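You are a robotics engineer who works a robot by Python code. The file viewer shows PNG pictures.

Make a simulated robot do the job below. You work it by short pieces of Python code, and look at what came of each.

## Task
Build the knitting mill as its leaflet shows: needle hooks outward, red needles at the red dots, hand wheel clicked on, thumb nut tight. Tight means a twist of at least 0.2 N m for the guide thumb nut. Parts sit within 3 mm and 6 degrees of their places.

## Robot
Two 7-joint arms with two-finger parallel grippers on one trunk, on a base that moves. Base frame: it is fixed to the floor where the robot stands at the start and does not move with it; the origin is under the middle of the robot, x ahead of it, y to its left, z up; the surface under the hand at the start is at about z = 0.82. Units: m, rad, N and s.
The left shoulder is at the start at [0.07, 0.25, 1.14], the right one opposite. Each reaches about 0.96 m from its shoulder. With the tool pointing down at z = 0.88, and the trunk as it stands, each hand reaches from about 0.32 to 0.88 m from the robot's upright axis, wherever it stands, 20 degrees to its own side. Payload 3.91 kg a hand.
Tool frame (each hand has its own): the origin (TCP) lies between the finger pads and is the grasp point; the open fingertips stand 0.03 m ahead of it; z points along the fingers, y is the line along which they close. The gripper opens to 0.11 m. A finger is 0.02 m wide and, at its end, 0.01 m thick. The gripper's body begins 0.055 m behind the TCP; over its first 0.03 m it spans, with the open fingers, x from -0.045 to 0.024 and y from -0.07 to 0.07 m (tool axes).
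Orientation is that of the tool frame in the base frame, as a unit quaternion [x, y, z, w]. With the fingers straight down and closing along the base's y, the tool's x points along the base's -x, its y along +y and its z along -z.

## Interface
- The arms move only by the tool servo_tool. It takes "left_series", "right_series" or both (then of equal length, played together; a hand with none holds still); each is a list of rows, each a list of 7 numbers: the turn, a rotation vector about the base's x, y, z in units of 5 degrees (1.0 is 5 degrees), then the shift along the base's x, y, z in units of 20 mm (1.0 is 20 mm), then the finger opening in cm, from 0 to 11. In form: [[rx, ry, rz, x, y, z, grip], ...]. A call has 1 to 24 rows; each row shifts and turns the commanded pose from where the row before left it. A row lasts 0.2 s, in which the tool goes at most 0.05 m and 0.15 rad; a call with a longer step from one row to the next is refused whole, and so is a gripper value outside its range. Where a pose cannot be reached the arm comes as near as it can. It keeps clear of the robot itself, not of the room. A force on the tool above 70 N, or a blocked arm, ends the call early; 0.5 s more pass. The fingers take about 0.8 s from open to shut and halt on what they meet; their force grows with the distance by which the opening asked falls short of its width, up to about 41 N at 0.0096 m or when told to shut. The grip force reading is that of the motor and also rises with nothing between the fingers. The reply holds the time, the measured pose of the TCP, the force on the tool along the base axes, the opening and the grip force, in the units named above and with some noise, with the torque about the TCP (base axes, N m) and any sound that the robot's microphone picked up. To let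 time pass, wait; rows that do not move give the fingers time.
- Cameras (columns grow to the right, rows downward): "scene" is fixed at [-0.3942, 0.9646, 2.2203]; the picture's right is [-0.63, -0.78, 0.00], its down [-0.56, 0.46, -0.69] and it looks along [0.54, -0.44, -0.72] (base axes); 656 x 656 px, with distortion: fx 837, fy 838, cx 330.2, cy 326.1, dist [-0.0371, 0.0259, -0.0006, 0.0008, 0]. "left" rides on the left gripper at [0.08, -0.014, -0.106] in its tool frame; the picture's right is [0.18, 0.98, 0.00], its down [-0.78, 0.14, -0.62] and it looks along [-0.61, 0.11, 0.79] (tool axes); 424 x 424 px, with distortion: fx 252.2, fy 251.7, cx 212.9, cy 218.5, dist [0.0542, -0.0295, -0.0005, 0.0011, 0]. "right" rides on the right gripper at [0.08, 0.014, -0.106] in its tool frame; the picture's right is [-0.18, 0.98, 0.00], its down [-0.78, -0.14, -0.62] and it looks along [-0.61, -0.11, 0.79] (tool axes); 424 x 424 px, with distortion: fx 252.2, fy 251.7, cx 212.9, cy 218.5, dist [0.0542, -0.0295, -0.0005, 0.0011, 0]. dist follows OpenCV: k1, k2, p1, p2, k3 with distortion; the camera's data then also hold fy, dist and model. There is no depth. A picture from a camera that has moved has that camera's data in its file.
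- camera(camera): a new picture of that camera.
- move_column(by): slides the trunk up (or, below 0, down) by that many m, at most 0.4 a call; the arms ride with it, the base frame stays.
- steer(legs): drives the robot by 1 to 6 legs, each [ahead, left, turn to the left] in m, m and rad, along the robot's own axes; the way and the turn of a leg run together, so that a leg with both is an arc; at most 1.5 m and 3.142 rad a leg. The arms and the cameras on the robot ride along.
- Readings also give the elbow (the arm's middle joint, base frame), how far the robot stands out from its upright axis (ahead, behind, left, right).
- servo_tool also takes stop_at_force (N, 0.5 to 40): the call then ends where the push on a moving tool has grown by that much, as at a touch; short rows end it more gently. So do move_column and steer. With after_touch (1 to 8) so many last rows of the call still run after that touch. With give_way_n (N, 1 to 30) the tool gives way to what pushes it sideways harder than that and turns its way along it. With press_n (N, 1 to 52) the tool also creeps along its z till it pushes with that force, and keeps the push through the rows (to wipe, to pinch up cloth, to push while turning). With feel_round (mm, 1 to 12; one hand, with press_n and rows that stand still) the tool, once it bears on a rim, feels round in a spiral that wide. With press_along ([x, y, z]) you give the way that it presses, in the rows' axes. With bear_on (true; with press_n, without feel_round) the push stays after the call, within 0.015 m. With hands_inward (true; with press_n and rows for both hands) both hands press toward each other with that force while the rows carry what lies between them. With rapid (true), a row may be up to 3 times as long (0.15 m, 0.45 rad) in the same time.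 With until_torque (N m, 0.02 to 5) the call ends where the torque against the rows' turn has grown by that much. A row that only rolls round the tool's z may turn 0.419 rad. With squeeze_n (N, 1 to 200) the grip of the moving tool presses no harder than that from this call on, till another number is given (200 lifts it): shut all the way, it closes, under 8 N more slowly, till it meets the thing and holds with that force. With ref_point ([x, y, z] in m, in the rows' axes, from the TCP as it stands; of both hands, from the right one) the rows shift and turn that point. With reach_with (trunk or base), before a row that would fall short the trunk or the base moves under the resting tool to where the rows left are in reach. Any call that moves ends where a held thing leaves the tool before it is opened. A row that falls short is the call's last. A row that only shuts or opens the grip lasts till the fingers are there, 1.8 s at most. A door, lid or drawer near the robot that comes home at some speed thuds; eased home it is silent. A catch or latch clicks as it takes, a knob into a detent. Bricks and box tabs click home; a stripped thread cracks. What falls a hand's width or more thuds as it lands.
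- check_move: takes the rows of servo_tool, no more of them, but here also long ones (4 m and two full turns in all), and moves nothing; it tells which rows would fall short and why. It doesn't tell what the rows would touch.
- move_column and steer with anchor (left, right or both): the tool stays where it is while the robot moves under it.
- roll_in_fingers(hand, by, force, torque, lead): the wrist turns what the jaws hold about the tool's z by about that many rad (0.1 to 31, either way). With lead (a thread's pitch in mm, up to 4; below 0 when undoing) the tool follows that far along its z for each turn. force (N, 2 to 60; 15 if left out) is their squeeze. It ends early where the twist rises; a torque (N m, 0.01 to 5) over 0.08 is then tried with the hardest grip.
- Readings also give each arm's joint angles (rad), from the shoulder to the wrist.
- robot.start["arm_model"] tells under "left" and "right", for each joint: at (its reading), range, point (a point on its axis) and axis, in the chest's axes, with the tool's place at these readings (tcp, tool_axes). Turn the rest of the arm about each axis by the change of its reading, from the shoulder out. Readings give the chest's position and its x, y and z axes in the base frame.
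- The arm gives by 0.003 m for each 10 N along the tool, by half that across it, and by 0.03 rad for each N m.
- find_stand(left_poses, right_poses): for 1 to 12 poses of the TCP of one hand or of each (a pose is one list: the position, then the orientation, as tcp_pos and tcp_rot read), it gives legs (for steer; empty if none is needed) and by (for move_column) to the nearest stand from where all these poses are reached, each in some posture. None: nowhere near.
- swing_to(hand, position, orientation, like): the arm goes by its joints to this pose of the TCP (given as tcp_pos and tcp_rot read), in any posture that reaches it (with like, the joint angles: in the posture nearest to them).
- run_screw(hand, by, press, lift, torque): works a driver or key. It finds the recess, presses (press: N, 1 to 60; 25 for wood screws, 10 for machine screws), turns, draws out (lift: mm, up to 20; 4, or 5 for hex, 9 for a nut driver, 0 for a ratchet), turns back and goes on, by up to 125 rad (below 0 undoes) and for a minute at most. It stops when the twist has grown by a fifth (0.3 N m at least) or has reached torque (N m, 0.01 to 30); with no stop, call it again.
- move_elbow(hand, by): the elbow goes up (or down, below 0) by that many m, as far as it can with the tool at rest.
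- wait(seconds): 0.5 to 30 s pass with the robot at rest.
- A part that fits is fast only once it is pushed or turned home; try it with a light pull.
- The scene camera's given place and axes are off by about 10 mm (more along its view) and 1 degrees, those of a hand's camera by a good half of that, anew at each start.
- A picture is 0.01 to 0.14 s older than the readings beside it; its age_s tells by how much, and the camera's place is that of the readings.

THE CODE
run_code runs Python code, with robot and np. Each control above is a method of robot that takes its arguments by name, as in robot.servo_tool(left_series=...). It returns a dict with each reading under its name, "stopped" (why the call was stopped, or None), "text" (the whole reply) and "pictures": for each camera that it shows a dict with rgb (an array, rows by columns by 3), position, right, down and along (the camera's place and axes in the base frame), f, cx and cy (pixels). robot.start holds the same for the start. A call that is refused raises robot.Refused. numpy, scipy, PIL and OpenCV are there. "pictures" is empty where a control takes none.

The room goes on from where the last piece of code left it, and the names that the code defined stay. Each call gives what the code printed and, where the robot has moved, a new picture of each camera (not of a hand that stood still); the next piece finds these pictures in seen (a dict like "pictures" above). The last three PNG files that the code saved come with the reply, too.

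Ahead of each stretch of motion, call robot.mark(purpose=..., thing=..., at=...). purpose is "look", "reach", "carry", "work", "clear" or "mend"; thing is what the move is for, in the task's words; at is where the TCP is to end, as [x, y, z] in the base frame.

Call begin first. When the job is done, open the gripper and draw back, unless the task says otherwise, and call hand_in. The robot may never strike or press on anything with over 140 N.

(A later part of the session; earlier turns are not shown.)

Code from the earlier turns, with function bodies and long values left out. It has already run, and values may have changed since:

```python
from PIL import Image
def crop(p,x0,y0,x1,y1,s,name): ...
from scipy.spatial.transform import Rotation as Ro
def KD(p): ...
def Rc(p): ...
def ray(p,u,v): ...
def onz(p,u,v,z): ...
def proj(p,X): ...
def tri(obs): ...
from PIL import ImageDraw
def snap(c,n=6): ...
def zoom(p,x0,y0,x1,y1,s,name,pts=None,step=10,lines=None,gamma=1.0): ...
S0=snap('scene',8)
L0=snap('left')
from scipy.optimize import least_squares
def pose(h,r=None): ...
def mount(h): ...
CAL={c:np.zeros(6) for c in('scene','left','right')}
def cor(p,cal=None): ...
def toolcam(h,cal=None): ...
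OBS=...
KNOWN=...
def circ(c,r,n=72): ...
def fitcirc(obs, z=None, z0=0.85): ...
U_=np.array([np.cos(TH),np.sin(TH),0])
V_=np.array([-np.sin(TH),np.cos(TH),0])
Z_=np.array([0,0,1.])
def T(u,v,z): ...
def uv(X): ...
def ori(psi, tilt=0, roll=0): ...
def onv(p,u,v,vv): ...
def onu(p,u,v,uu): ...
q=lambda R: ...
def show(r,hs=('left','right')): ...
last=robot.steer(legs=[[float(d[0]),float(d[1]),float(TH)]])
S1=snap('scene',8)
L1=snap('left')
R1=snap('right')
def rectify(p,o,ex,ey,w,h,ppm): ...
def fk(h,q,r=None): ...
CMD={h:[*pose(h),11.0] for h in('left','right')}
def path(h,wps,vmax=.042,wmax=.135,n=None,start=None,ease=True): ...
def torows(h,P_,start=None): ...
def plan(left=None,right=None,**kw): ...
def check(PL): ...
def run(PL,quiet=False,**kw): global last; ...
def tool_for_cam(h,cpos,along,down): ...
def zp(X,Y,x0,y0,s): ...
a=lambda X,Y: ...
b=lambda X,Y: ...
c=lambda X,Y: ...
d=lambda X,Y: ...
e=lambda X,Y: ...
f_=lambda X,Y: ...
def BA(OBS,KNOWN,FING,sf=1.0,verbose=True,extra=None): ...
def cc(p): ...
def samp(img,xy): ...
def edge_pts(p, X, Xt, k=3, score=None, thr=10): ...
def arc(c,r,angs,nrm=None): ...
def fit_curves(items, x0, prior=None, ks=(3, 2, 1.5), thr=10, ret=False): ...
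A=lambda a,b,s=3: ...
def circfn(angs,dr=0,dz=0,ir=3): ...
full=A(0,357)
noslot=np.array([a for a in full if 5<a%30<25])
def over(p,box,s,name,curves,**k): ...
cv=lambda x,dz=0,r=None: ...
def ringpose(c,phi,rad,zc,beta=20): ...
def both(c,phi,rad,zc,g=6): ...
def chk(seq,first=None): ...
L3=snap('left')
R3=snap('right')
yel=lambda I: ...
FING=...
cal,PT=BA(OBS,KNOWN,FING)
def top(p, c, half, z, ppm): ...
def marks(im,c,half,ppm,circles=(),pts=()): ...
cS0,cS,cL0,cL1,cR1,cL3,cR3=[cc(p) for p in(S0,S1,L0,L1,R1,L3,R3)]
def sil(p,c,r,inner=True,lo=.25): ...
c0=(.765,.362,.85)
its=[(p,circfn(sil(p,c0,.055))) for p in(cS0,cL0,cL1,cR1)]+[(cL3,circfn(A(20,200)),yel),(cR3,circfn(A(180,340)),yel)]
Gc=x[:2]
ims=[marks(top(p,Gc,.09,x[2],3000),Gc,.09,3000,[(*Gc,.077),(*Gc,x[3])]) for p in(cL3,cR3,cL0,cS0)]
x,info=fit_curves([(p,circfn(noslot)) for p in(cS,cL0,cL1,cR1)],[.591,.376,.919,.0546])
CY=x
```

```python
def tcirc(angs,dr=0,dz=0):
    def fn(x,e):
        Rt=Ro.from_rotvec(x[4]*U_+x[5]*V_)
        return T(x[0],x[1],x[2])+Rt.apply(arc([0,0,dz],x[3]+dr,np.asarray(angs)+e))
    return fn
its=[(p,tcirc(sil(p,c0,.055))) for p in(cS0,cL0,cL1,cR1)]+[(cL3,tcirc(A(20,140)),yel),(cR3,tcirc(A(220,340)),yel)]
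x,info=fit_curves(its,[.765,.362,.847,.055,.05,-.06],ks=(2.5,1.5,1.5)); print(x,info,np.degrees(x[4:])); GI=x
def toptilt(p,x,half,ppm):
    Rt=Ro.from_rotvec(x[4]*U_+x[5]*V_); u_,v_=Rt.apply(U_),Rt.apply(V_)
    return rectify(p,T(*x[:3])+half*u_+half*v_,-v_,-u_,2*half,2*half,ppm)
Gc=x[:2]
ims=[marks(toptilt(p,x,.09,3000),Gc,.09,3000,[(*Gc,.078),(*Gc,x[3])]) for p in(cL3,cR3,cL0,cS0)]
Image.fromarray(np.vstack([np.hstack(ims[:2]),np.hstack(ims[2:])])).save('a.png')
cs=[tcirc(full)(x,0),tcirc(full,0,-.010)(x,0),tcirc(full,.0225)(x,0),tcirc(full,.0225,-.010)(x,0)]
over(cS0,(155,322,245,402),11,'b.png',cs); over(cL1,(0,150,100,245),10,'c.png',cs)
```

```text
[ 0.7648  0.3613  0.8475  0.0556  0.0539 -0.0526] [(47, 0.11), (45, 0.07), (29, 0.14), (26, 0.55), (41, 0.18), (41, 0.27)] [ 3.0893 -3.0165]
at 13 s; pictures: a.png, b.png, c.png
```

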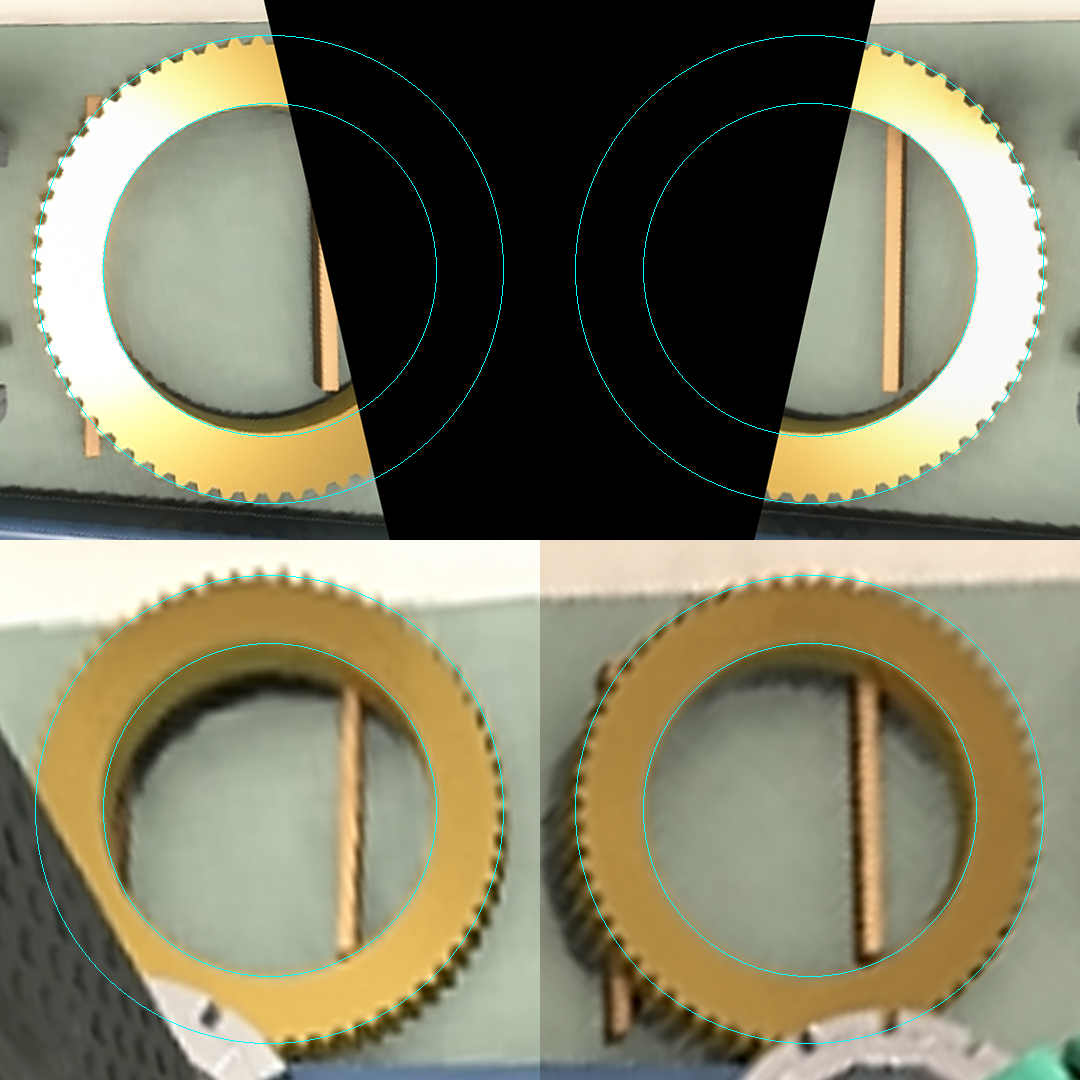

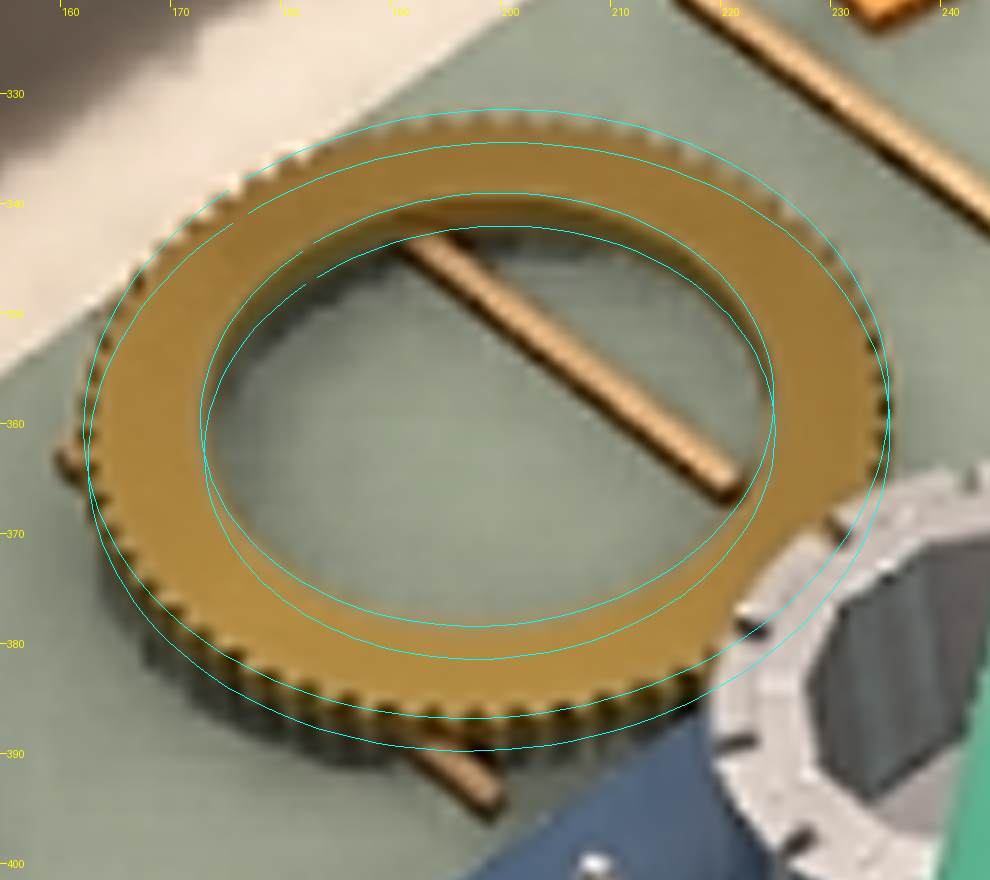

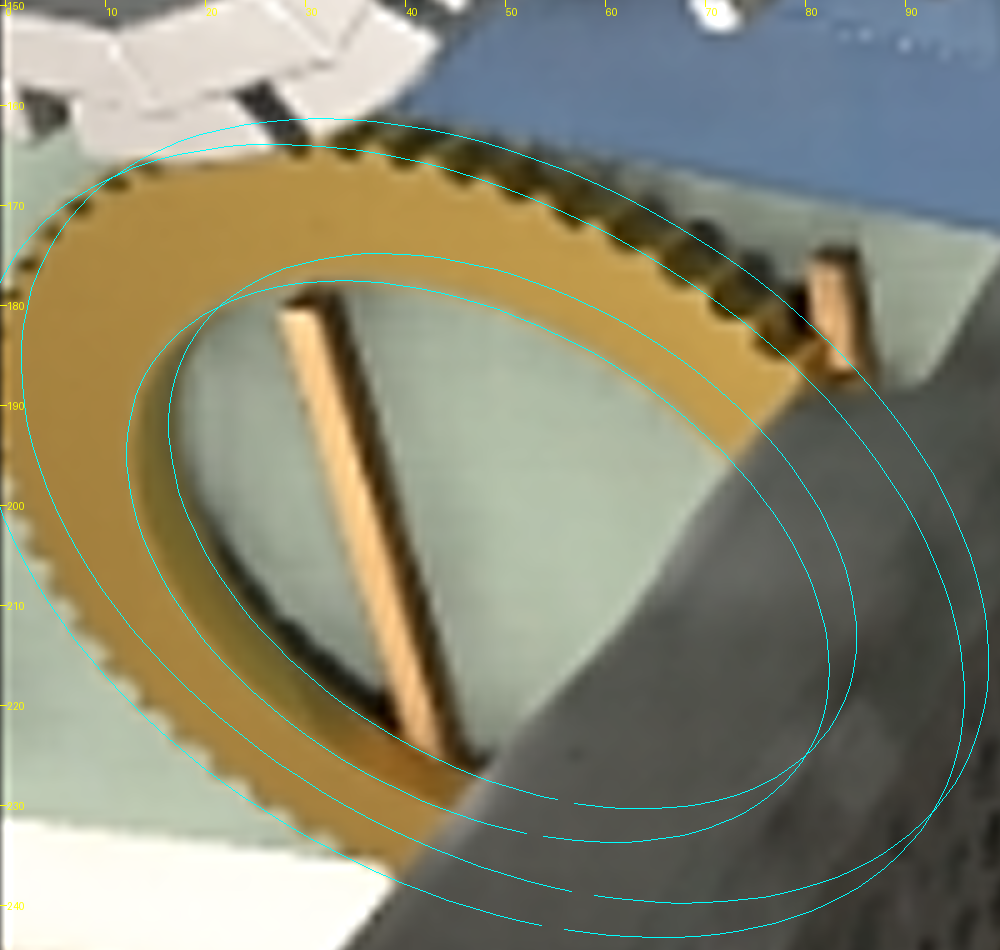

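```python
def camtool(p,usedp=False):
    h=p['cam']; q=cc(p) if usedp else cor(p); tc=toolcam(h); Rt=Rc(q)@Rc(tc).T
    return q['position']-Rt@tc['position'],Ro.from_matrix(Rt)
for h,p in(('left',L3),('right',R3)):
    t,R=pose(h); t2,R2_=camtool(p); t3,R3_=camtool(p,True); t4,R4,_=fk(h,last[h+'_joint angles'])
    for nm,a_,b_ in(('read',t,R),('cam',t2,R2_),('camBA',t3,R3_),('fk',t4,Ro.from_matrix(R4))): print(h,nm,(uv(a_)-uv(CMD[h][0]))*1e3,(b_*CMD[h][1].inv()).as_rotvec(degrees=True))
for h,p in(('left',seen['left']),('right',seen['right'])):
    q=dict(p);q['cam']=h; t2,R2_=camtool(q); print(h,'seen',(uv(t2)-uv(CMD[h][0]))*1e3)
print(last['pictures'].keys(),last['chest position'])
```

```text
left read [ 0.2041 -1.2895  1.2294] [-0.0363  0.4103  0.1094]
left cam [ 1.7557 -3.175   1.3594] [0.2013 0.4854 0.2283]
left camBA [ 0.649  -3.0223  1.3028] [0.1979 0.5412 0.1974]
left fk [-3.2446 -3.3641  5.9627] [0.068  0.1465 0.141 ]
right read [-0.5422 -2.7535  0.5294] [-0.0762  0.038  -0.1378]
right cam [-1.88   -2.7788  1.6264] [-0.0535  0.1891 -0.2347]
right camBA [-0.4145 -3.1588  1.5824] [-0.0673  0.1232 -0.2385]
right fk [-3.8551 -3.4378  4.5221] [-0.0268 -0.1486 -0.1019]
left seen [ 1.7509 -3.1723  1.3511]
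right seen [-1.8739 -2.781   1.6296]
dict_keys([]) [0.0605, 0.3179, 1.1425]
at 13 s; pictures: none, as the robot has not moved
```

```python
for h,p in(('left',L3),('right',R3)):
    t3,R3_=camtool(p,True); t,R=pose(h); CMD[h][0]=.7*t3+.3*t; CMD[h][1]=Ro.concatenate([R3_,R,CMD[h][1]]).mean()
Rt=Ro.from_rotvec(GI[4]*U_+GI[5]*V_); Gtop=T(*GI[:3])
def rp(phi,rad,d,beta):
    p,R=ringpose((0,0),phi,rad,-d,beta); return Gtop+Rt.apply(p),Rt*R
def pair(rad,d): return dict(left=(*rp(90,rad,d,23),6),right=(*rp(270,rad,d,14.5),6))
a=pair(.078,-.006); b=pair(.078,.0095)
robot.mark(purpose='reach',thing='ring gear',at=list(pair(.072,.005)['right'][0]))
run(plan(left=[a['left']],right=[a['right']],vmax=.015),quiet=True)
print(last['left_wrist_force'],last['right_wrist_force'])
PL=plan(left=[b['left']],right=[b['right']],vmax=.002,ease=False)
run(PL,stop_at_force=4)
for h in('left','right'):
    t,R=pose(h); print(h,[uv(t+R.apply([sx,sy,.03])) for sx in(.0094,-.0094) for sy in(.03,-.03)])
```

```text
[-0.4, 0.1, -0.5] [-0.4, -0.4, 0.6]
stopped stopped in row 8 (right hand): the force on the tool changed by as much as was asked; the commanded pose now lies on the row's line, as far along as the tool got t 16.7
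left uv [0.7622 0.4612 0.8693] psi 96.9 z [ 0.0985 -0.3326 -0.9379] open 0.0607 gf 0.1 F [-0.7, 0.5, -0.3] M [0.01, 0.01, 0.01]
   q [1.358, 0.674, -1.485, 1.52, 1.609, -1.22, 2.36] elbow [0.4905 0.7905 1.0758]
right uv [0.7617 0.2663 0.862 ] psi -80.8 z [ 0.0035  0.3042 -0.9526] open 0.0602 gf 0.0 F [0.0, -1.0, -0.1] M [0.03, -0.04, -0.02]
   q [1.258, 0.414, -1.342, 1.44, -1.74, 1.346, -0.606] elbow [ 0.5289 -0.0876  1.0322]
["left joints allow a turn about the tool's z of: [5.236, -0.524]", "right joints allow a turn about the tool's z of: [3.665, -2.269]", "stopped in row 8 (right hand): the force on the tool changed by as much as was asked; the commanded pose now lies on the row's line, as far along as the tool got"]
   err mm [0. 0. 0.] deg [0. 0. 0.]
   err mm [0. 0. 0.] deg [0. 0. 0.]
left [array([0.7335, 0.4422, 0.8428]), array([0.7934, 0.4419, 0.846 ]), array([0.7339, 0.4599, 0.8363]), array([0.7938, 0.4596, 0.8396])]
right [array([0.793 , 0.2843, 0.8377]), array([0.733 , 0.2843, 0.8348]), array([0.7932, 0.2664, 0.8321]), array([0.7333, 0.2664, 0.8291])]
at 17 s; pictures: scene, right, left
```

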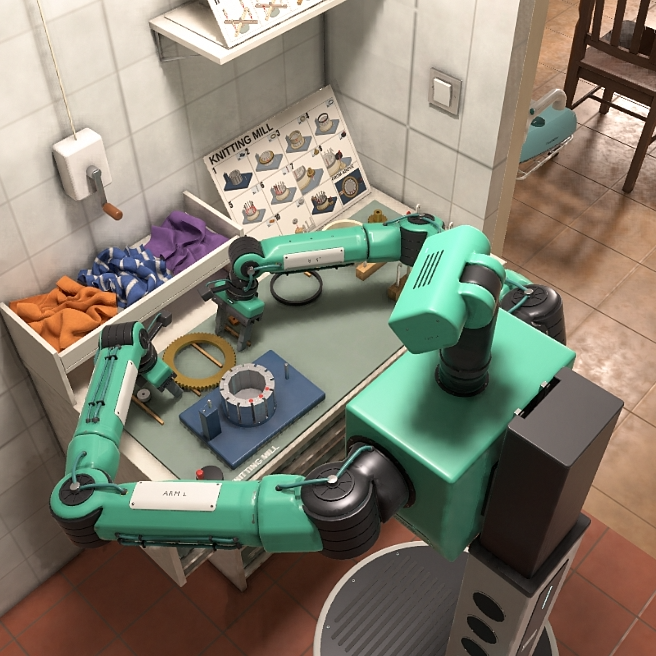

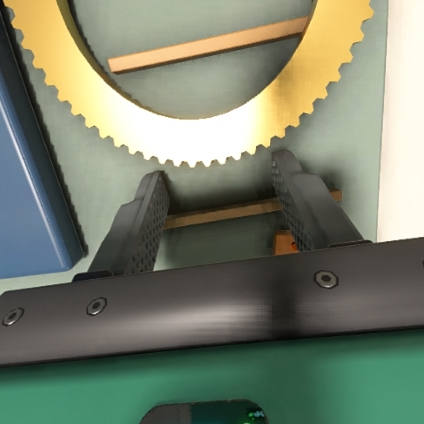

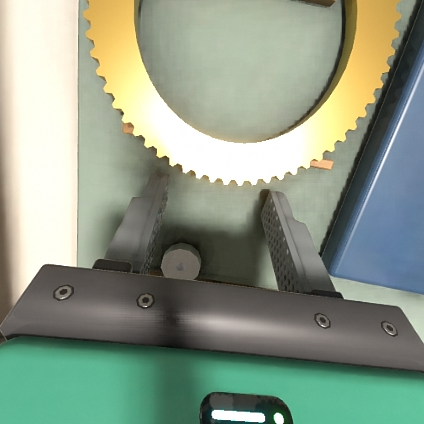

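```python
def mid_ref(): return [float(x) for x in (RC-pose('right')[0])]
RC=Gtop+Rt.apply([0,0,-.006])
rows=[[0,0,0,0,0,.0015/.02,6]]+[[0,0,0,0,0,0,6]]*8
robot.mark(purpose='work',thing='ring gear: hold it between both hands',at=list(pose('right')[0]+.006*V_))
last=robot.servo_tool(left_series=rows,right_series=rows,press_n=12,hands_inward=True,ref_point=mid_ref()); show(last)
for h in('left','right'):
    t,R=pose(h); print(h,[uv(t+R.apply([sx,sy,.03])) for sx in(.0094,) for sy in(.03,-.03)])
```

```text
stopped None t 18.7
left uv [0.762  0.4521 0.87  ] psi 97.1 z [ 0.0955 -0.3217 -0.942 ] open 0.0614 gf 3.3 F [-1.33, 8.72, 0.67] M [0.3, 0.09, -0.02]
   q [1.363, 0.653, -1.487, 1.518, 1.595, -1.229, 2.386] elbow [0.495  0.7837 1.0749]
right uv [0.7624 0.2763 0.8631] psi -81.1 z [ 0.0067  0.2895 -0.9572] open 0.0601 gf 1.6 F [1.48, -9.78, -0.4] M [-0.34, -0.06, -0.03]
   q [1.267, 0.389, -1.349, 1.426, -1.751, 1.356, -0.586] elbow [ 0.5336 -0.0784  1.0332]
["left joints allow a turn about the tool's z of: [5.236, -0.524]", "right joints allow a turn about the tool's z of: [3.665, -2.269]"]
left [array([0.7332, 0.4334, 0.8433]), array([0.7932, 0.4332, 0.8464])]
right [array([0.7937, 0.2938, 0.8385]), array([0.7338, 0.2941, 0.8356])]
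at 19 s; pictures: scene, right, left
```

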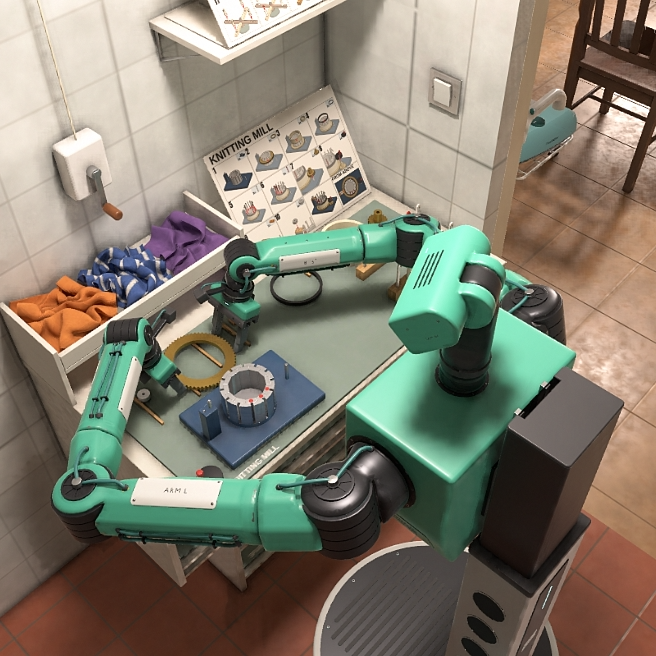

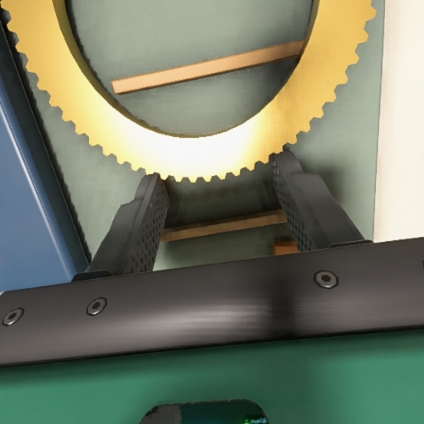

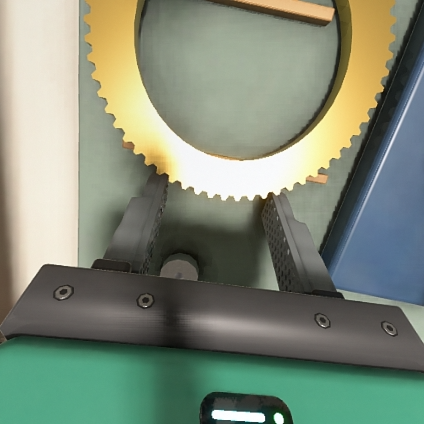

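```python
OBJ=[RC.copy(),Rt]
def carry2(wps,vmax=.02,wmax=.08,press=14,**kw):
    global last
    P_=path(None,[(p,R,6) for p,R in wps],vmax=vmax,wmax=wmax,start=(OBJ[0],OBJ[1],6)); rows=torows(None,P_,start=(OBJ[0],OBJ[1],6))
    assert len(rows)<=24,len(rows)
    ref=[float(x) for x in OBJ[0]-pose('right')[0]]
    if press: kw.update(press_n=press,hands_inward=True)
    last=robot.servo_tool(left_series=rows,right_series=rows,ref_point=ref,**kw); show(last)
    OBJ[0],OBJ[1]=P_[-1][0],P_[-1][1]
robot.mark(purpose='carry',thing='ring gear',at=list(T(.51,.329,.875)))
carry2([(RC+.04*Z_,Ro.identity())],vmax=.012)
L4=snap('left',3);R4=snap('right',3)
def fitring(L,R,x0,phi):
    its=[(cor(L),tcirc(A(phi-70,phi+70)),yel),(cor(R),tcirc(A(phi+110,phi+250)),yel)]
    return fit_curves(its,x0,prior=[.01,.01,.003,.0003,.05,.05],ks=(3,2,1.5))
x,info=fitring(L4,R4,[.7648,.3635,.8875,.0556,0,0],90); print(x,info)
```

```text
stopped None t 20.1
left uv [0.7645 0.4532 0.9023] psi 98.4 z [ 0.0536 -0.373  -0.9263] open 0.0618 gf 4.1 F [-2.0, 14.7, -4.1] M [0.41, 0.07, -0.03]
   q [1.382, 0.658, -1.438, 1.497, 1.686, -1.292, 2.361] elbow [0.4971 0.7853 1.0814]
right uv [0.7639 0.2778 0.9058] psi -82.2 z [-0.0324  0.2258 -0.9736] open 0.0606 gf 2.5 F [2.0, -13.7, -3.8] M [-0.43, -0.12, -0.04]
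   q [1.342, 0.356, -1.34, 1.395, -1.688, 1.478, -0.562] elbow [ 0.5438 -0.0658  1.0579]
["left joints allow a turn about the tool's z of: [5.236, -0.698]", "right joints allow a turn about the tool's z of: [3.84, -2.269]"]
[ 0.7643  0.3628  0.8827  0.0563  0.1043 -0.0643] [(39, 0.29), (47, 0.13)]
at 20 s; pictures: scene, right, left
```

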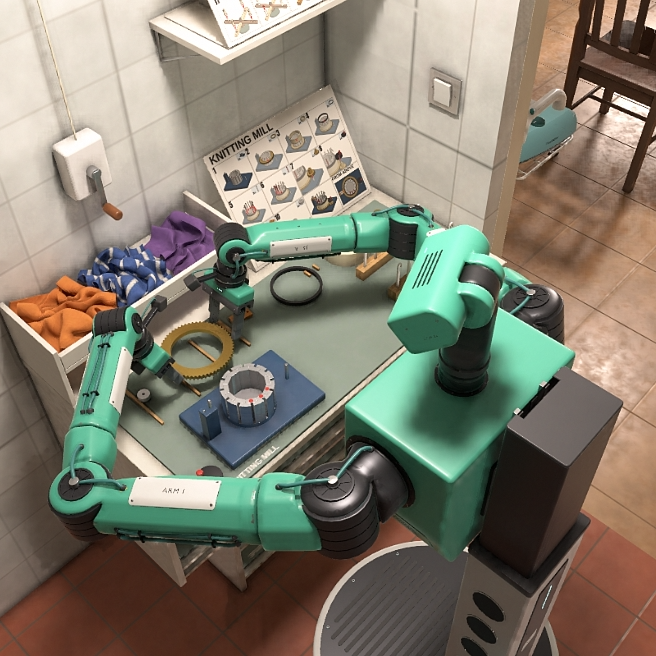

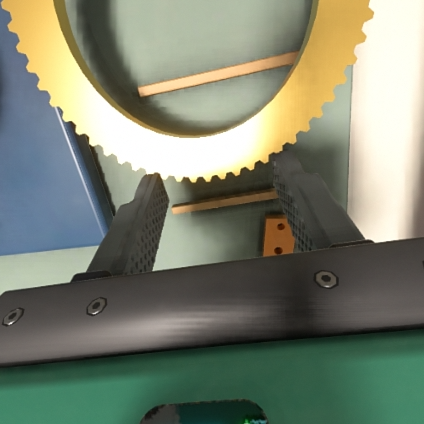

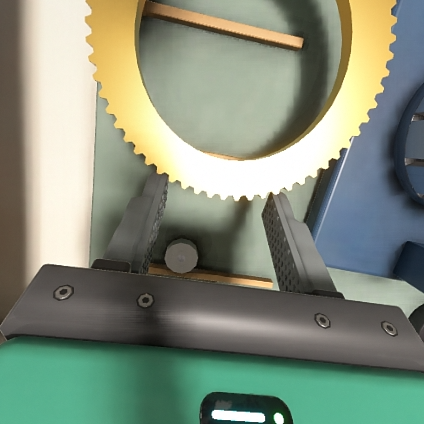

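```python
def corners():
    return {h:[uv(pose(h)[0]+pose(h)[1].apply([.0094,sy,.03])) for sy in(.03,-.03)] for h in('left','right')}
print(corners())
R60=Ro.from_euler('z',-60,degrees=True)
Mc=CY[:2]
OBJ[0]=T(.7645,.3635,.8795)
carry2([(T(.755,.364,.925),Ro.from_euler('z',-5,degrees=True)),(T(.70,.369,.947),Ro.from_euler('z',-28,degrees=True)),(T(*Mc,.94),R60)],vmax=.018,wmax=.075,press=20)
print(corners())
L4=snap('left',4);R4=snap('right',4)
```

```text
{'left': [array([0.7345, 0.4332, 0.8781]), array([0.7945, 0.4332, 0.878 ])], 'right': [array([0.794 , 0.2936, 0.8787]), array([0.734 , 0.2941, 0.8788])]}
stopped None t 24.0
left uv [0.6389 0.3989 0.9668] psi 38.3 z [-0.315  -0.2611 -0.9125] open 0.0605 gf 0.0 F [2.1, 3.1, -1.1] M [-0.43, 0.44, 0.03]
   q [1.414, 0.569, -1.351, 1.686, 1.873, -1.677, 1.672] elbow [0.5149 0.7516 1.0915]
right uv [0.5355 0.3632 0.9698] psi -142.2 z [ 0.2104  0.1685 -0.963 ] open 0.0599 gf 0.0 F [-3.2, -2.9, 1.5] M [0.44, -0.48, -0.16]
   q [1.386, 0.232, -1.368, 2.087, -1.92, 1.717, 1.262] elbow [ 0.557  -0.0184  1.0697]
["left joints allow a turn about the tool's z of: [4.712, -1.396]", "right joints allow a turn about the tool's z of: [1.92, -4.189]"]
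{'left': [array([0.6058, 0.4141, 0.943 ]), array([0.6361, 0.3623, 0.9435])], 'right': [array([0.5652, 0.3456, 0.9433]), array([0.5356, 0.3978, 0.9436])]}
at 24 s; pictures: scene, right, left
```

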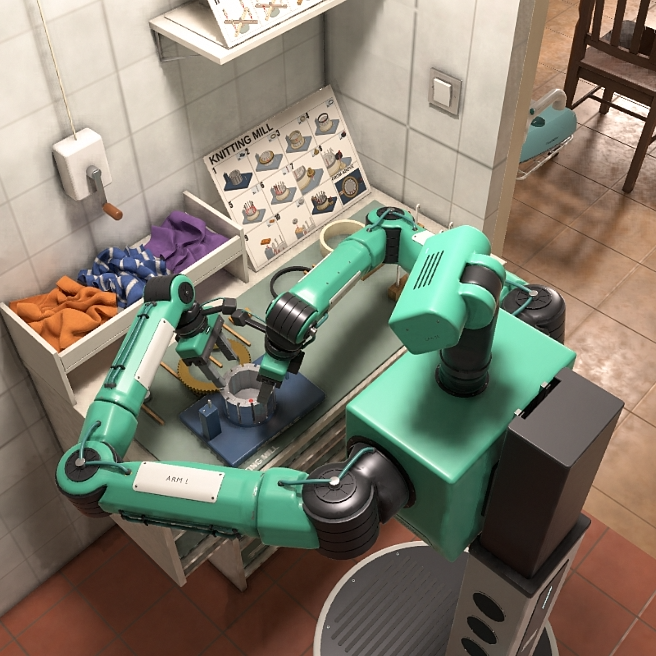

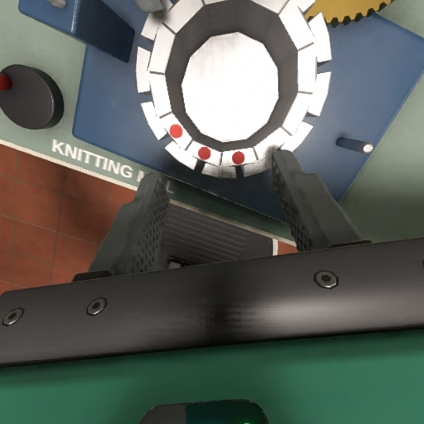

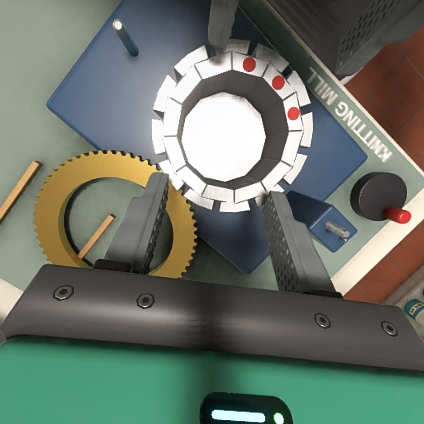

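```python
print(last['text'])
S4=snap('scene',6)
zoom(S4,130,270,340,480,5,'a.png')
cL4,cR4=cor(L4),cor(R4)
zoom(L4,0,90,240,300,4.5,'b.png')
for p in(cL4,cR4):
    print(fit_curves([(p,circfn(noslot))],CY,prior=[.01,.01,.005,.0001],ks=(4,2,1.5)))
print(CY)
```

```text
clock: 24.0
left_tcp_pos: [0.5746, 0.4869, 0.9668]
left_tcp_rot: [-0.322, 0.923, -0.073, -0.196]
left_wrist_force: [2.1, 3.1, -1.1]
left_moment: [-0.43, 0.44, 0.03]
left_opening: 0.0605
left_gripper_force: 0.0
left_joint angles: [1.414, 0.569, -1.351, 1.686, 1.873, -1.677, 1.672]
left_elbow: [0.401, 0.8181, 1.0915]
right_tcp_pos: [0.4775, 0.4367, 0.9698]
right_tcp_rot: [0.937, 0.321, 0.128, -0.046]
right_wrist_force: [-3.2, -2.9, 1.5]
right_moment: [0.44, -0.48, -0.16]
right_opening: 0.0599
right_gripper_force: 0.0
right_joint angles: [1.386, 0.232, -1.368, 2.087, -1.92, 1.717, 1.262]
right_elbow: [0.5538, 0.0622, 1.0697]
left joints allow a turn about the tool's z of: [4.712, -1.396]
right joints allow a turn about the tool's z of: [1.92, -4.189]
trunk travel left (down, up): [-0.577, 0.363]
robot x, y, heading: [0.0553, 0.3159, 0.146]
stands out: [0.667, 0.29, 0.527, 0.395]
chest position: [0.0605, 0.3174, 1.1426]
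chest axes: [[0.9896, 0.1438, -0.0041], [-0.1438, 0.9896, -0.0007], [0.004, 0.0013, 1.0]]
(array([0.5906, 0.3759, 0.9174, 0.0545]), [(76, 0.18)])
(array([0.5887, 0.376 , 0.9176, 0.0545]), [(59, 0.17)])
[0.5908 0.3758 0.9197 0.0545]
at 24 s; pictures: a.png, b.png
```

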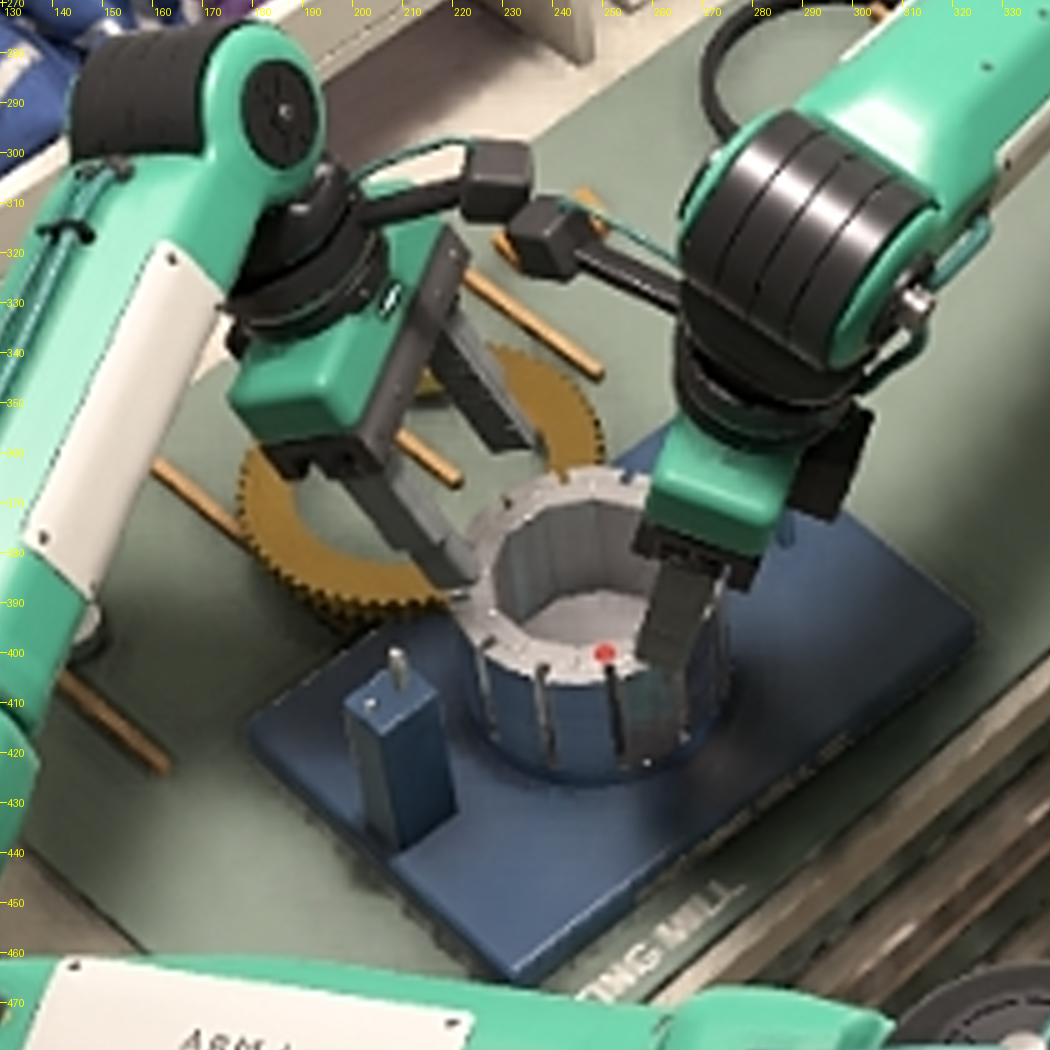

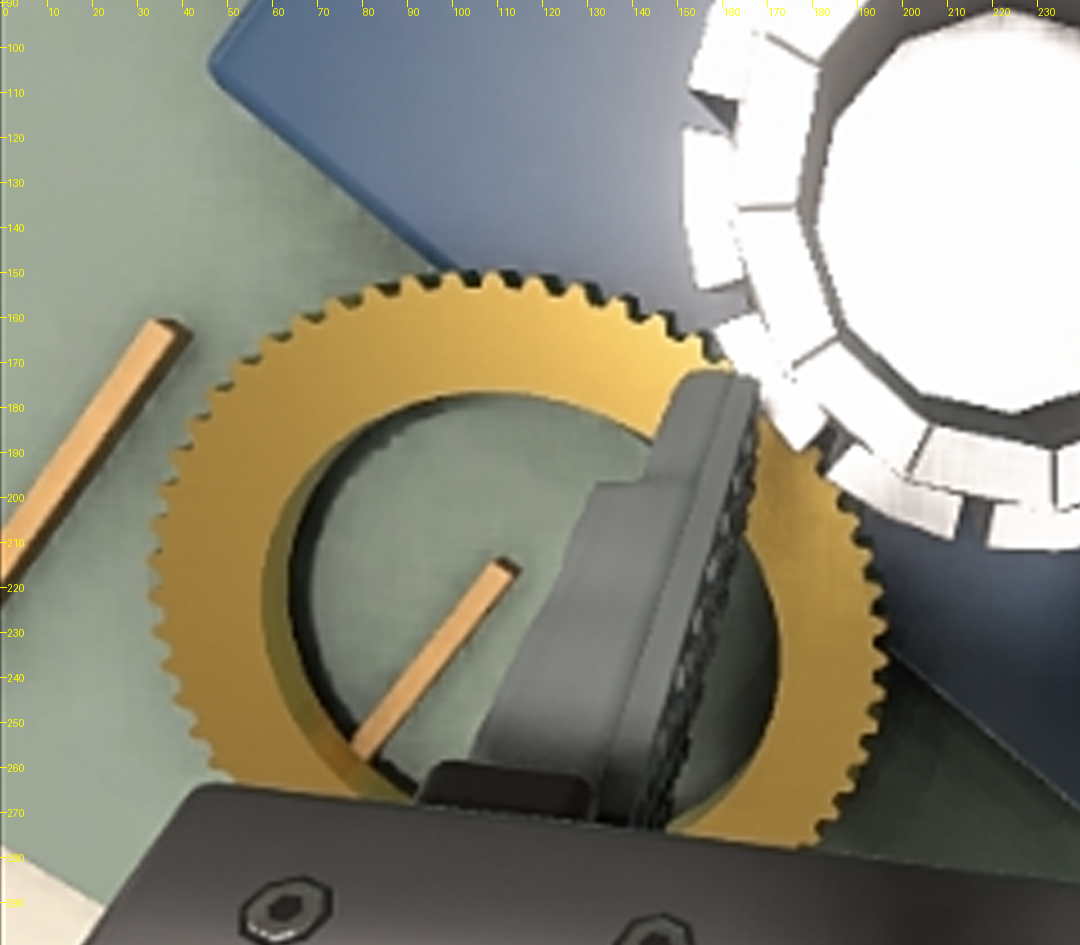

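```python
for p in(L4,R4):
    x,_=fit_curves([(cor(p),circfn(noslot))],CY,prior=[.01,.01,.005,.0001],ks=(4,2,1.5)); d=T(*CY[:3])-T(*x[:3]); d[2]=0; p['dp']=np.r_[0,0,0,Rc(p).T@d]
cL4,cR4,cS4=cc(L4),cc(R4),cc(S4)
print(uv(onz(cL4,114,226,.852)),uv(onz(cS4,213,364,.852)))
zoom(R4,290,0,424,80,7,'c.png')
from scipy.spatial import cKDTree
pts=[(cL4,[(110,176.5),(85,181),(68,194),(58,222),(63,250),(140,184),(170,220),(171,247),(160,266)],0),
     (cL4,[(108,149.5),(136,155),(73,156),(47,176),(33,213),(39,248),(196,231),(191,261),(188,203)],.0225),
     (cS4,[(188,368),(193,377),(208,382),(238,356)],0),(cS4,[(177,368),(183,382),(205,390.5),(250,358),(244,345),(231,339)],.0225),
     (cR4,[(340,24.5),(366,17),(388,4)],.0225)]
def res(x):
    o=[]
    for p,Q,dr in pts:
        C=proj(p,tcirc(A(0,360,.25),dr)(np.r_[x[:3],.0556,x[3:]],0)); o+=list(cKDTree(C).query(Q)[0])
    return o
s=least_squares(res,[.73,.355,.852,0,.05],x_scale=[.001]*3+[.01]*2,diff_step=None); x=np.r_[s.x[:3],.0556,s.x[3:]]; print(x,np.round(s.fun,1)); G2=x
cs=[tcirc(full)(x,0),tcirc(full,0,-.012)(x,0),tcirc(full,.0225)(x,0),tcirc(full,.0225,-.012)(x,0)]
over(cL4,(20,130,210,300),5.5,'a.png',cs); over(cS4,(165,325,265,405),10,'b.png',cs)
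```

```text
[0.7222 0.3468 0.852 ] [0.7272 0.3535 0.852 ]
[0.7257 0.3518 0.8539 0.0556 0.0492 0.0464] [1.6 0.7 0.5 1.  0.7 1.  0.6 0.1 0.7 0.  0.3 0.4 0.5 0.1 0.3 0.6 1.1 0.9 0.  0.3 0.4 0.7 0.2 0.8 0.1 0.3 1.2 0.5 1.5 1.3 0.1]
at 24 s; pictures: c.png, a.png, b.png
```

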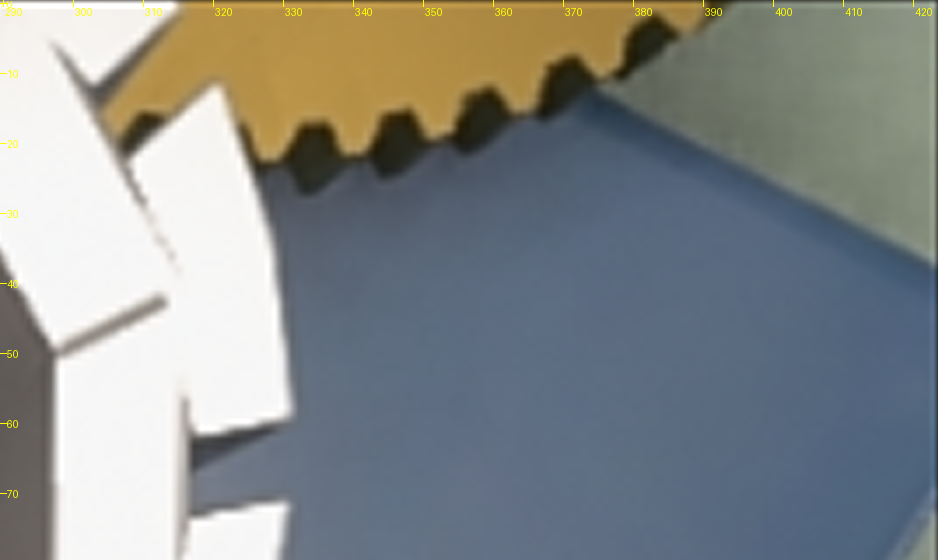

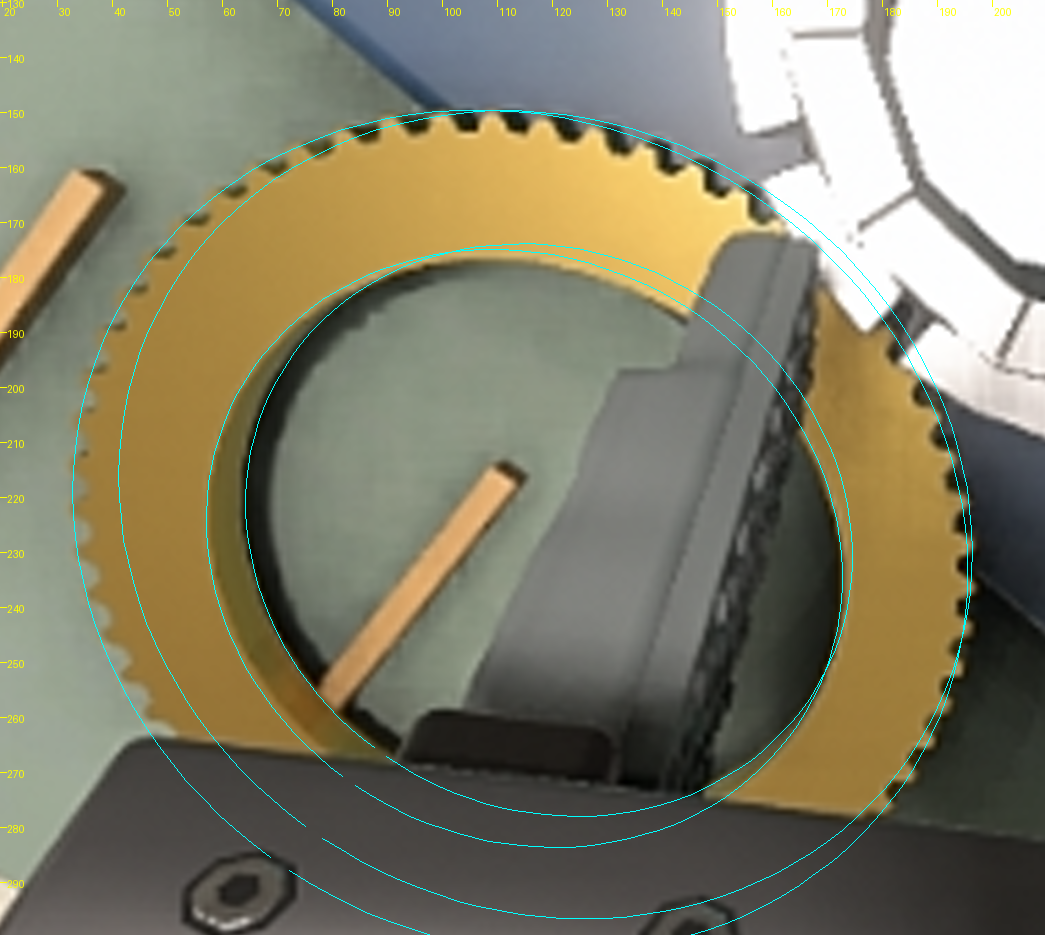

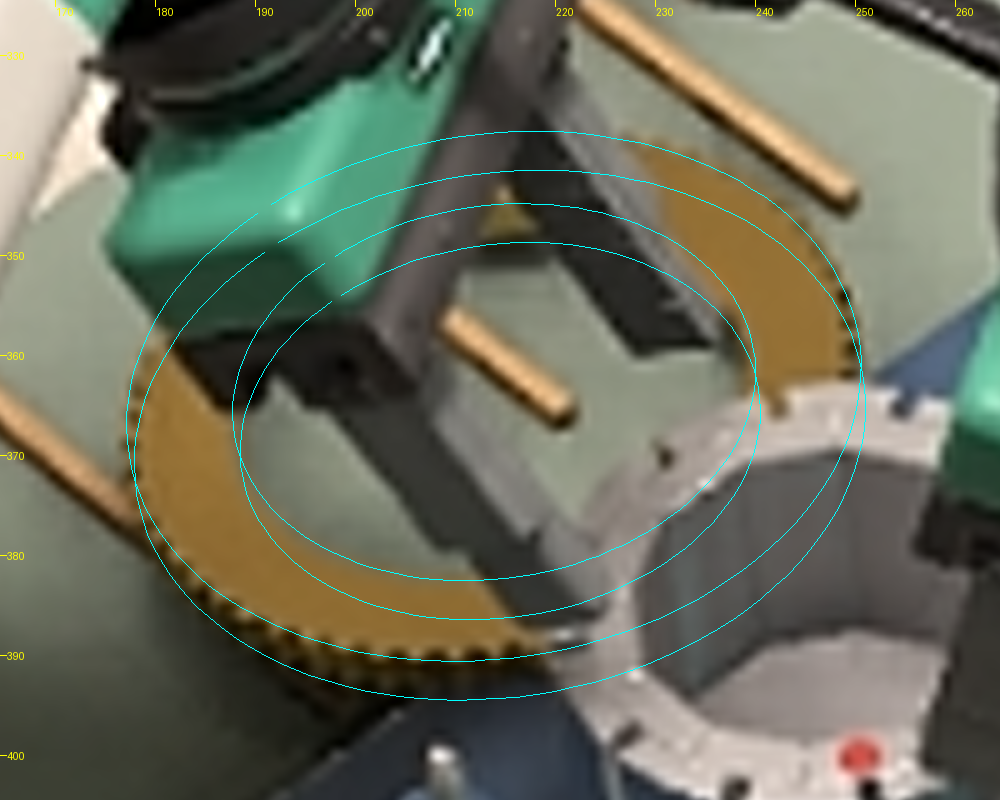

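```python
for h in('left','right'): CMD[h][0],CMD[h][1]=pose(h)
def pairF(O,Rt,phi,rad,d,g=6,bl=23,br=14.5):
    o={}
    for h,ph,be in(('left',phi,bl),('right',phi+180,br)):
        p,R=ringpose((0,0),ph,rad,-d,be); o[h]=(O+Rt.apply(p),Rt*R,g)
    return o
I3=Ro.identity()
Rt=Ro.from_rotvec(G2[4]*U_+G2[5]*V_); Gtop=T(*G2[:3])
w=[pairF(T(.61,.374,.952),I3,40,.068,0),pairF(T(.69,.358,.945),I3,75,.08,0),pairF(Gtop+.022*Z_,Rt,90,.078,0)]
robot.mark(purpose='mend',thing='ring gear: take it again after it slipped',at=list(w[-1]['right'][0]))
PL=plan(left=[a['left'] for a in w],right=[a['right'] for a in w],vmax=.03,wmax=.12); print(len(PL['left']),check(PL))
run(PL)
L5=snap('left',4);R5=snap('right',4);S5=snap('scene',4)
```

```text
12 every row is in reach
stopped None t 26.8
left uv [0.7257 0.4459 0.9053] psi 99.1 z [-0.006  -0.3305 -0.9438] open 0.0605 gf 0.0 F [0.2, -0.1, -1.3] M [0.0, -0.01, 0.05]
   q [1.349, 0.674, -1.395, 1.602, 1.644, -1.382, 2.468] elbow [0.489  0.7918 1.074 ]
right uv [0.7271 0.2544 0.8967] psi -82.0 z [-0.087   0.2687 -0.9593] open 0.0599 gf 0.0 F [0.0, 0.1, 0.2] M [0.0, 0.03, -0.02]
   q [1.286, 0.457, -1.316, 1.532, -1.648, 1.464, -0.545] elbow [ 0.525  -0.1082  1.0463]
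["left joints allow a turn about the tool's z of: [5.411, -0.524]", "right joints allow a turn about the tool's z of: [3.491, -2.443]"]
   err mm [-1.2463 -3.4833  0.8431] deg [ 1.0437  0.6572 -0.3956]
   err mm [ 0.3125 -0.9771 -1.0376] deg [-1.1227 -0.1333  0.4286]
at 27 s; pictures: scene, right, left
```

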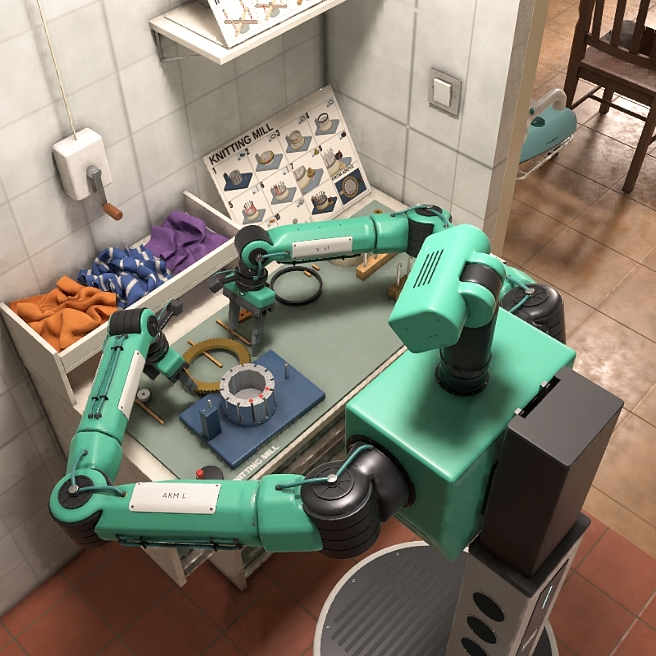

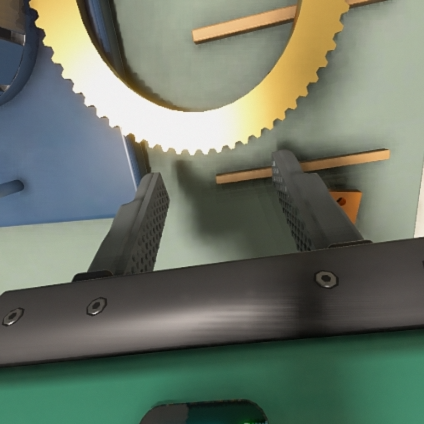

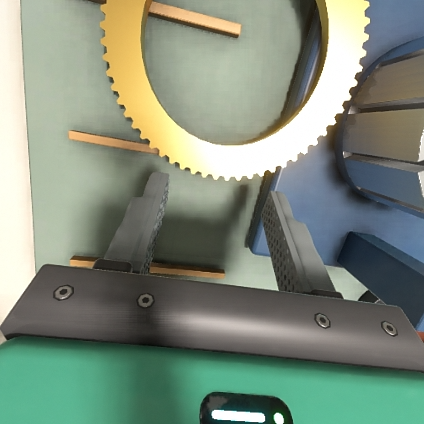

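```python
OBS['stB_near']+=[(L5,239.5,29.5),(R5,193,36),(L4,111.5,215.5)]; OBS['stA_near']+=[(R5,217,178.5),(L4,35,163)]; OBS['stA_far'].append((R5,388.5,153.5))
OBS['stD_near'].append((L5,223.5,274.5)); OBS['g_1'].append((R5,341.5,201.5))
OBS['axle']+=[(L4,118,25.5),(R4,367.5,148.5)]; OBS['dot1']+=[(L4,249.5,64.5),(R4,238,157.5)]; OBS['dot2']+=[(L4,278.5,82.5),(R4,204,154)]; OBS['dot3']+=[(L4,293.5,113.5),(R4,176,131.5)]
def blob(p,u,v,r=8,f=None):
    a=p['rgb'].astype(float); f=f or (lambda a:np.clip(a[...,0]-.5*(a[...,1]+a[...,2])-25,0,None)/np.maximum(a[...,0],1))
    for _ in range(3):
        yy,xx=np.mgrid[:a.shape[0],:a.shape[1]]; w=f(a)*((xx-u)**2+(yy-v)**2<r*r); w=np.minimum(w,np.percentile(w[w>0],60)); u,v=(w*xx).sum()/w.sum(),(w*yy).sum()/w.sum()
    return u,v
for k in('dot1','dot2','dot3'):
    OBS[k]=[(p,*blob(p,u,v,4.5 if p['cam']=='scene' else (6.5 if p is L0 else 9))) for p,u,v in OBS[k]]
cal,PT=BA(OBS,KNOWN,FING); CAL.update(cal)
for k in('stA_near','stA_far','stB_near','stC_near','g_1','g_mid','g_3','nut','stud','pin','axle','dot1','dot2','dot3'): print(k,uv(PT[k]))
cL4,cR4,cL5,cR5,cS5=[cc(p) for p in(L4,R4,L5,R5,S5)]
x,info=fit_curves([(cc(p),circfn(noslot)) for p in(S1,L0,L1,R1,L4,R4)],CY); print('cyl',x,info); CY=x
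c0=G2[:3]
its=[(cS5,tcirc(A(100,170))),(cS5,tcirc(A(60,100))),(cL4,tcirc(A(180,270))),(cL4,tcirc(A(100,130))),(cL5,tcirc(A(20,140)),yel),(cR5,tcirc(A(240,345)),yel)]
x,info=fit_curves(its,G2,prior=[.01,.01,.01,.0005,.1,.1],ks=(2.5,1.5,1.5)); print(x,info,np.degrees(x[4:])); G3=x
ims=[marks(toptilt(p,x,.09,3000),x[:2],.09,3000,[(*x[:2],.078),(*x[:2],x[3])]) for p in(cL5,cR5,cL4,cS5)]
Image.fromarray(np.vstack([np.hstack(ims[:2]),np.hstack(ims[2:])])).save('a.png')
```

```text
{'scene': array([-0.0199, -0.0102,  0.003 , -0.0069,  0.0012,  0.0012]), 'left': array([-0.0067,  0.0008, -0.0046, -0.0028, -0.0053, -0.003 ]), 'right': array([ 0.0013,  0.0013,  0.0065, -0.002 ,  0.0047,  0.0132])} [-0.0006  0.0009 -0.0007]
[[-0.0002  0.0004  0.0009  0.0005 -0.0002 -0.0002]
 [ 0.0006  0.      0.0002  0.     -0.0002  0.0004]
 [-0.0003 -0.0001  0.      0.0002  0.0003 -0.    ]
 [ 0.      0.0005  0.0002  0.0003  0.0003 -0.0004]
 [-0.0004  0.0009  0.0001  0.0009  0.0003  0.0002]
 [-0.0006  0.0001 -0.0016  0.0001  0.0003 -0.0002]
 [-0.0011  0.0007  0.0012  0.0014  0.0007  0.001 ]
 [ 0.0011  0.0007 -0.0001  0.0005 -0.0007 -0.0005]
 [-0.001   0.0003  0.0004  0.0001  0.0006 -0.0001]
 [ 0.0011  0.0004 -0.0012  0.0004 -0.0011 -0.    ]]
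rms 0.2975050120606458 [('known', 'scene', array([-0.2, -1.6]))]
stA_near [0.7219 0.2539 0.8359]
stA_far [0.8301 0.2538 0.8359]
stB_near [0.7217 0.3373 0.8352]
stC_near [0.6977 0.4212 0.8372]
g_1 [0.8026 0.2263 0.8387]
g_mid [0.7988 0.2046 0.8386]
g_3 [0.7961 0.19   0.8387]
nut [0.7808 0.5021 0.8439]
stud [0.5949 0.4675 0.9502]
pin [0.5967 0.4817 0.9319]
axle [0.5854 0.2732 0.8941]
dot1 [0.5531 0.3572 0.92  ]
dot2 [0.5487 0.3782 0.9202]
dot3 [0.5552 0.3989 0.9198]
cyl [0.5903 0.3762 0.9192 0.0543] [(84, 0.14), (74, 0.28), (35, 0.14), (41, 0.1), (76, 0.18), (59, 0.39)]
[0.7258 0.353  0.8536 0.0555 0.0256 0.1002] [(24, 0.13), (5, 0.19), (29, 0.16), (11, 0.09), (41, 0.17), (35, 0.14)] [1.4694 5.7395]
at 27 s; pictures: a.png
```

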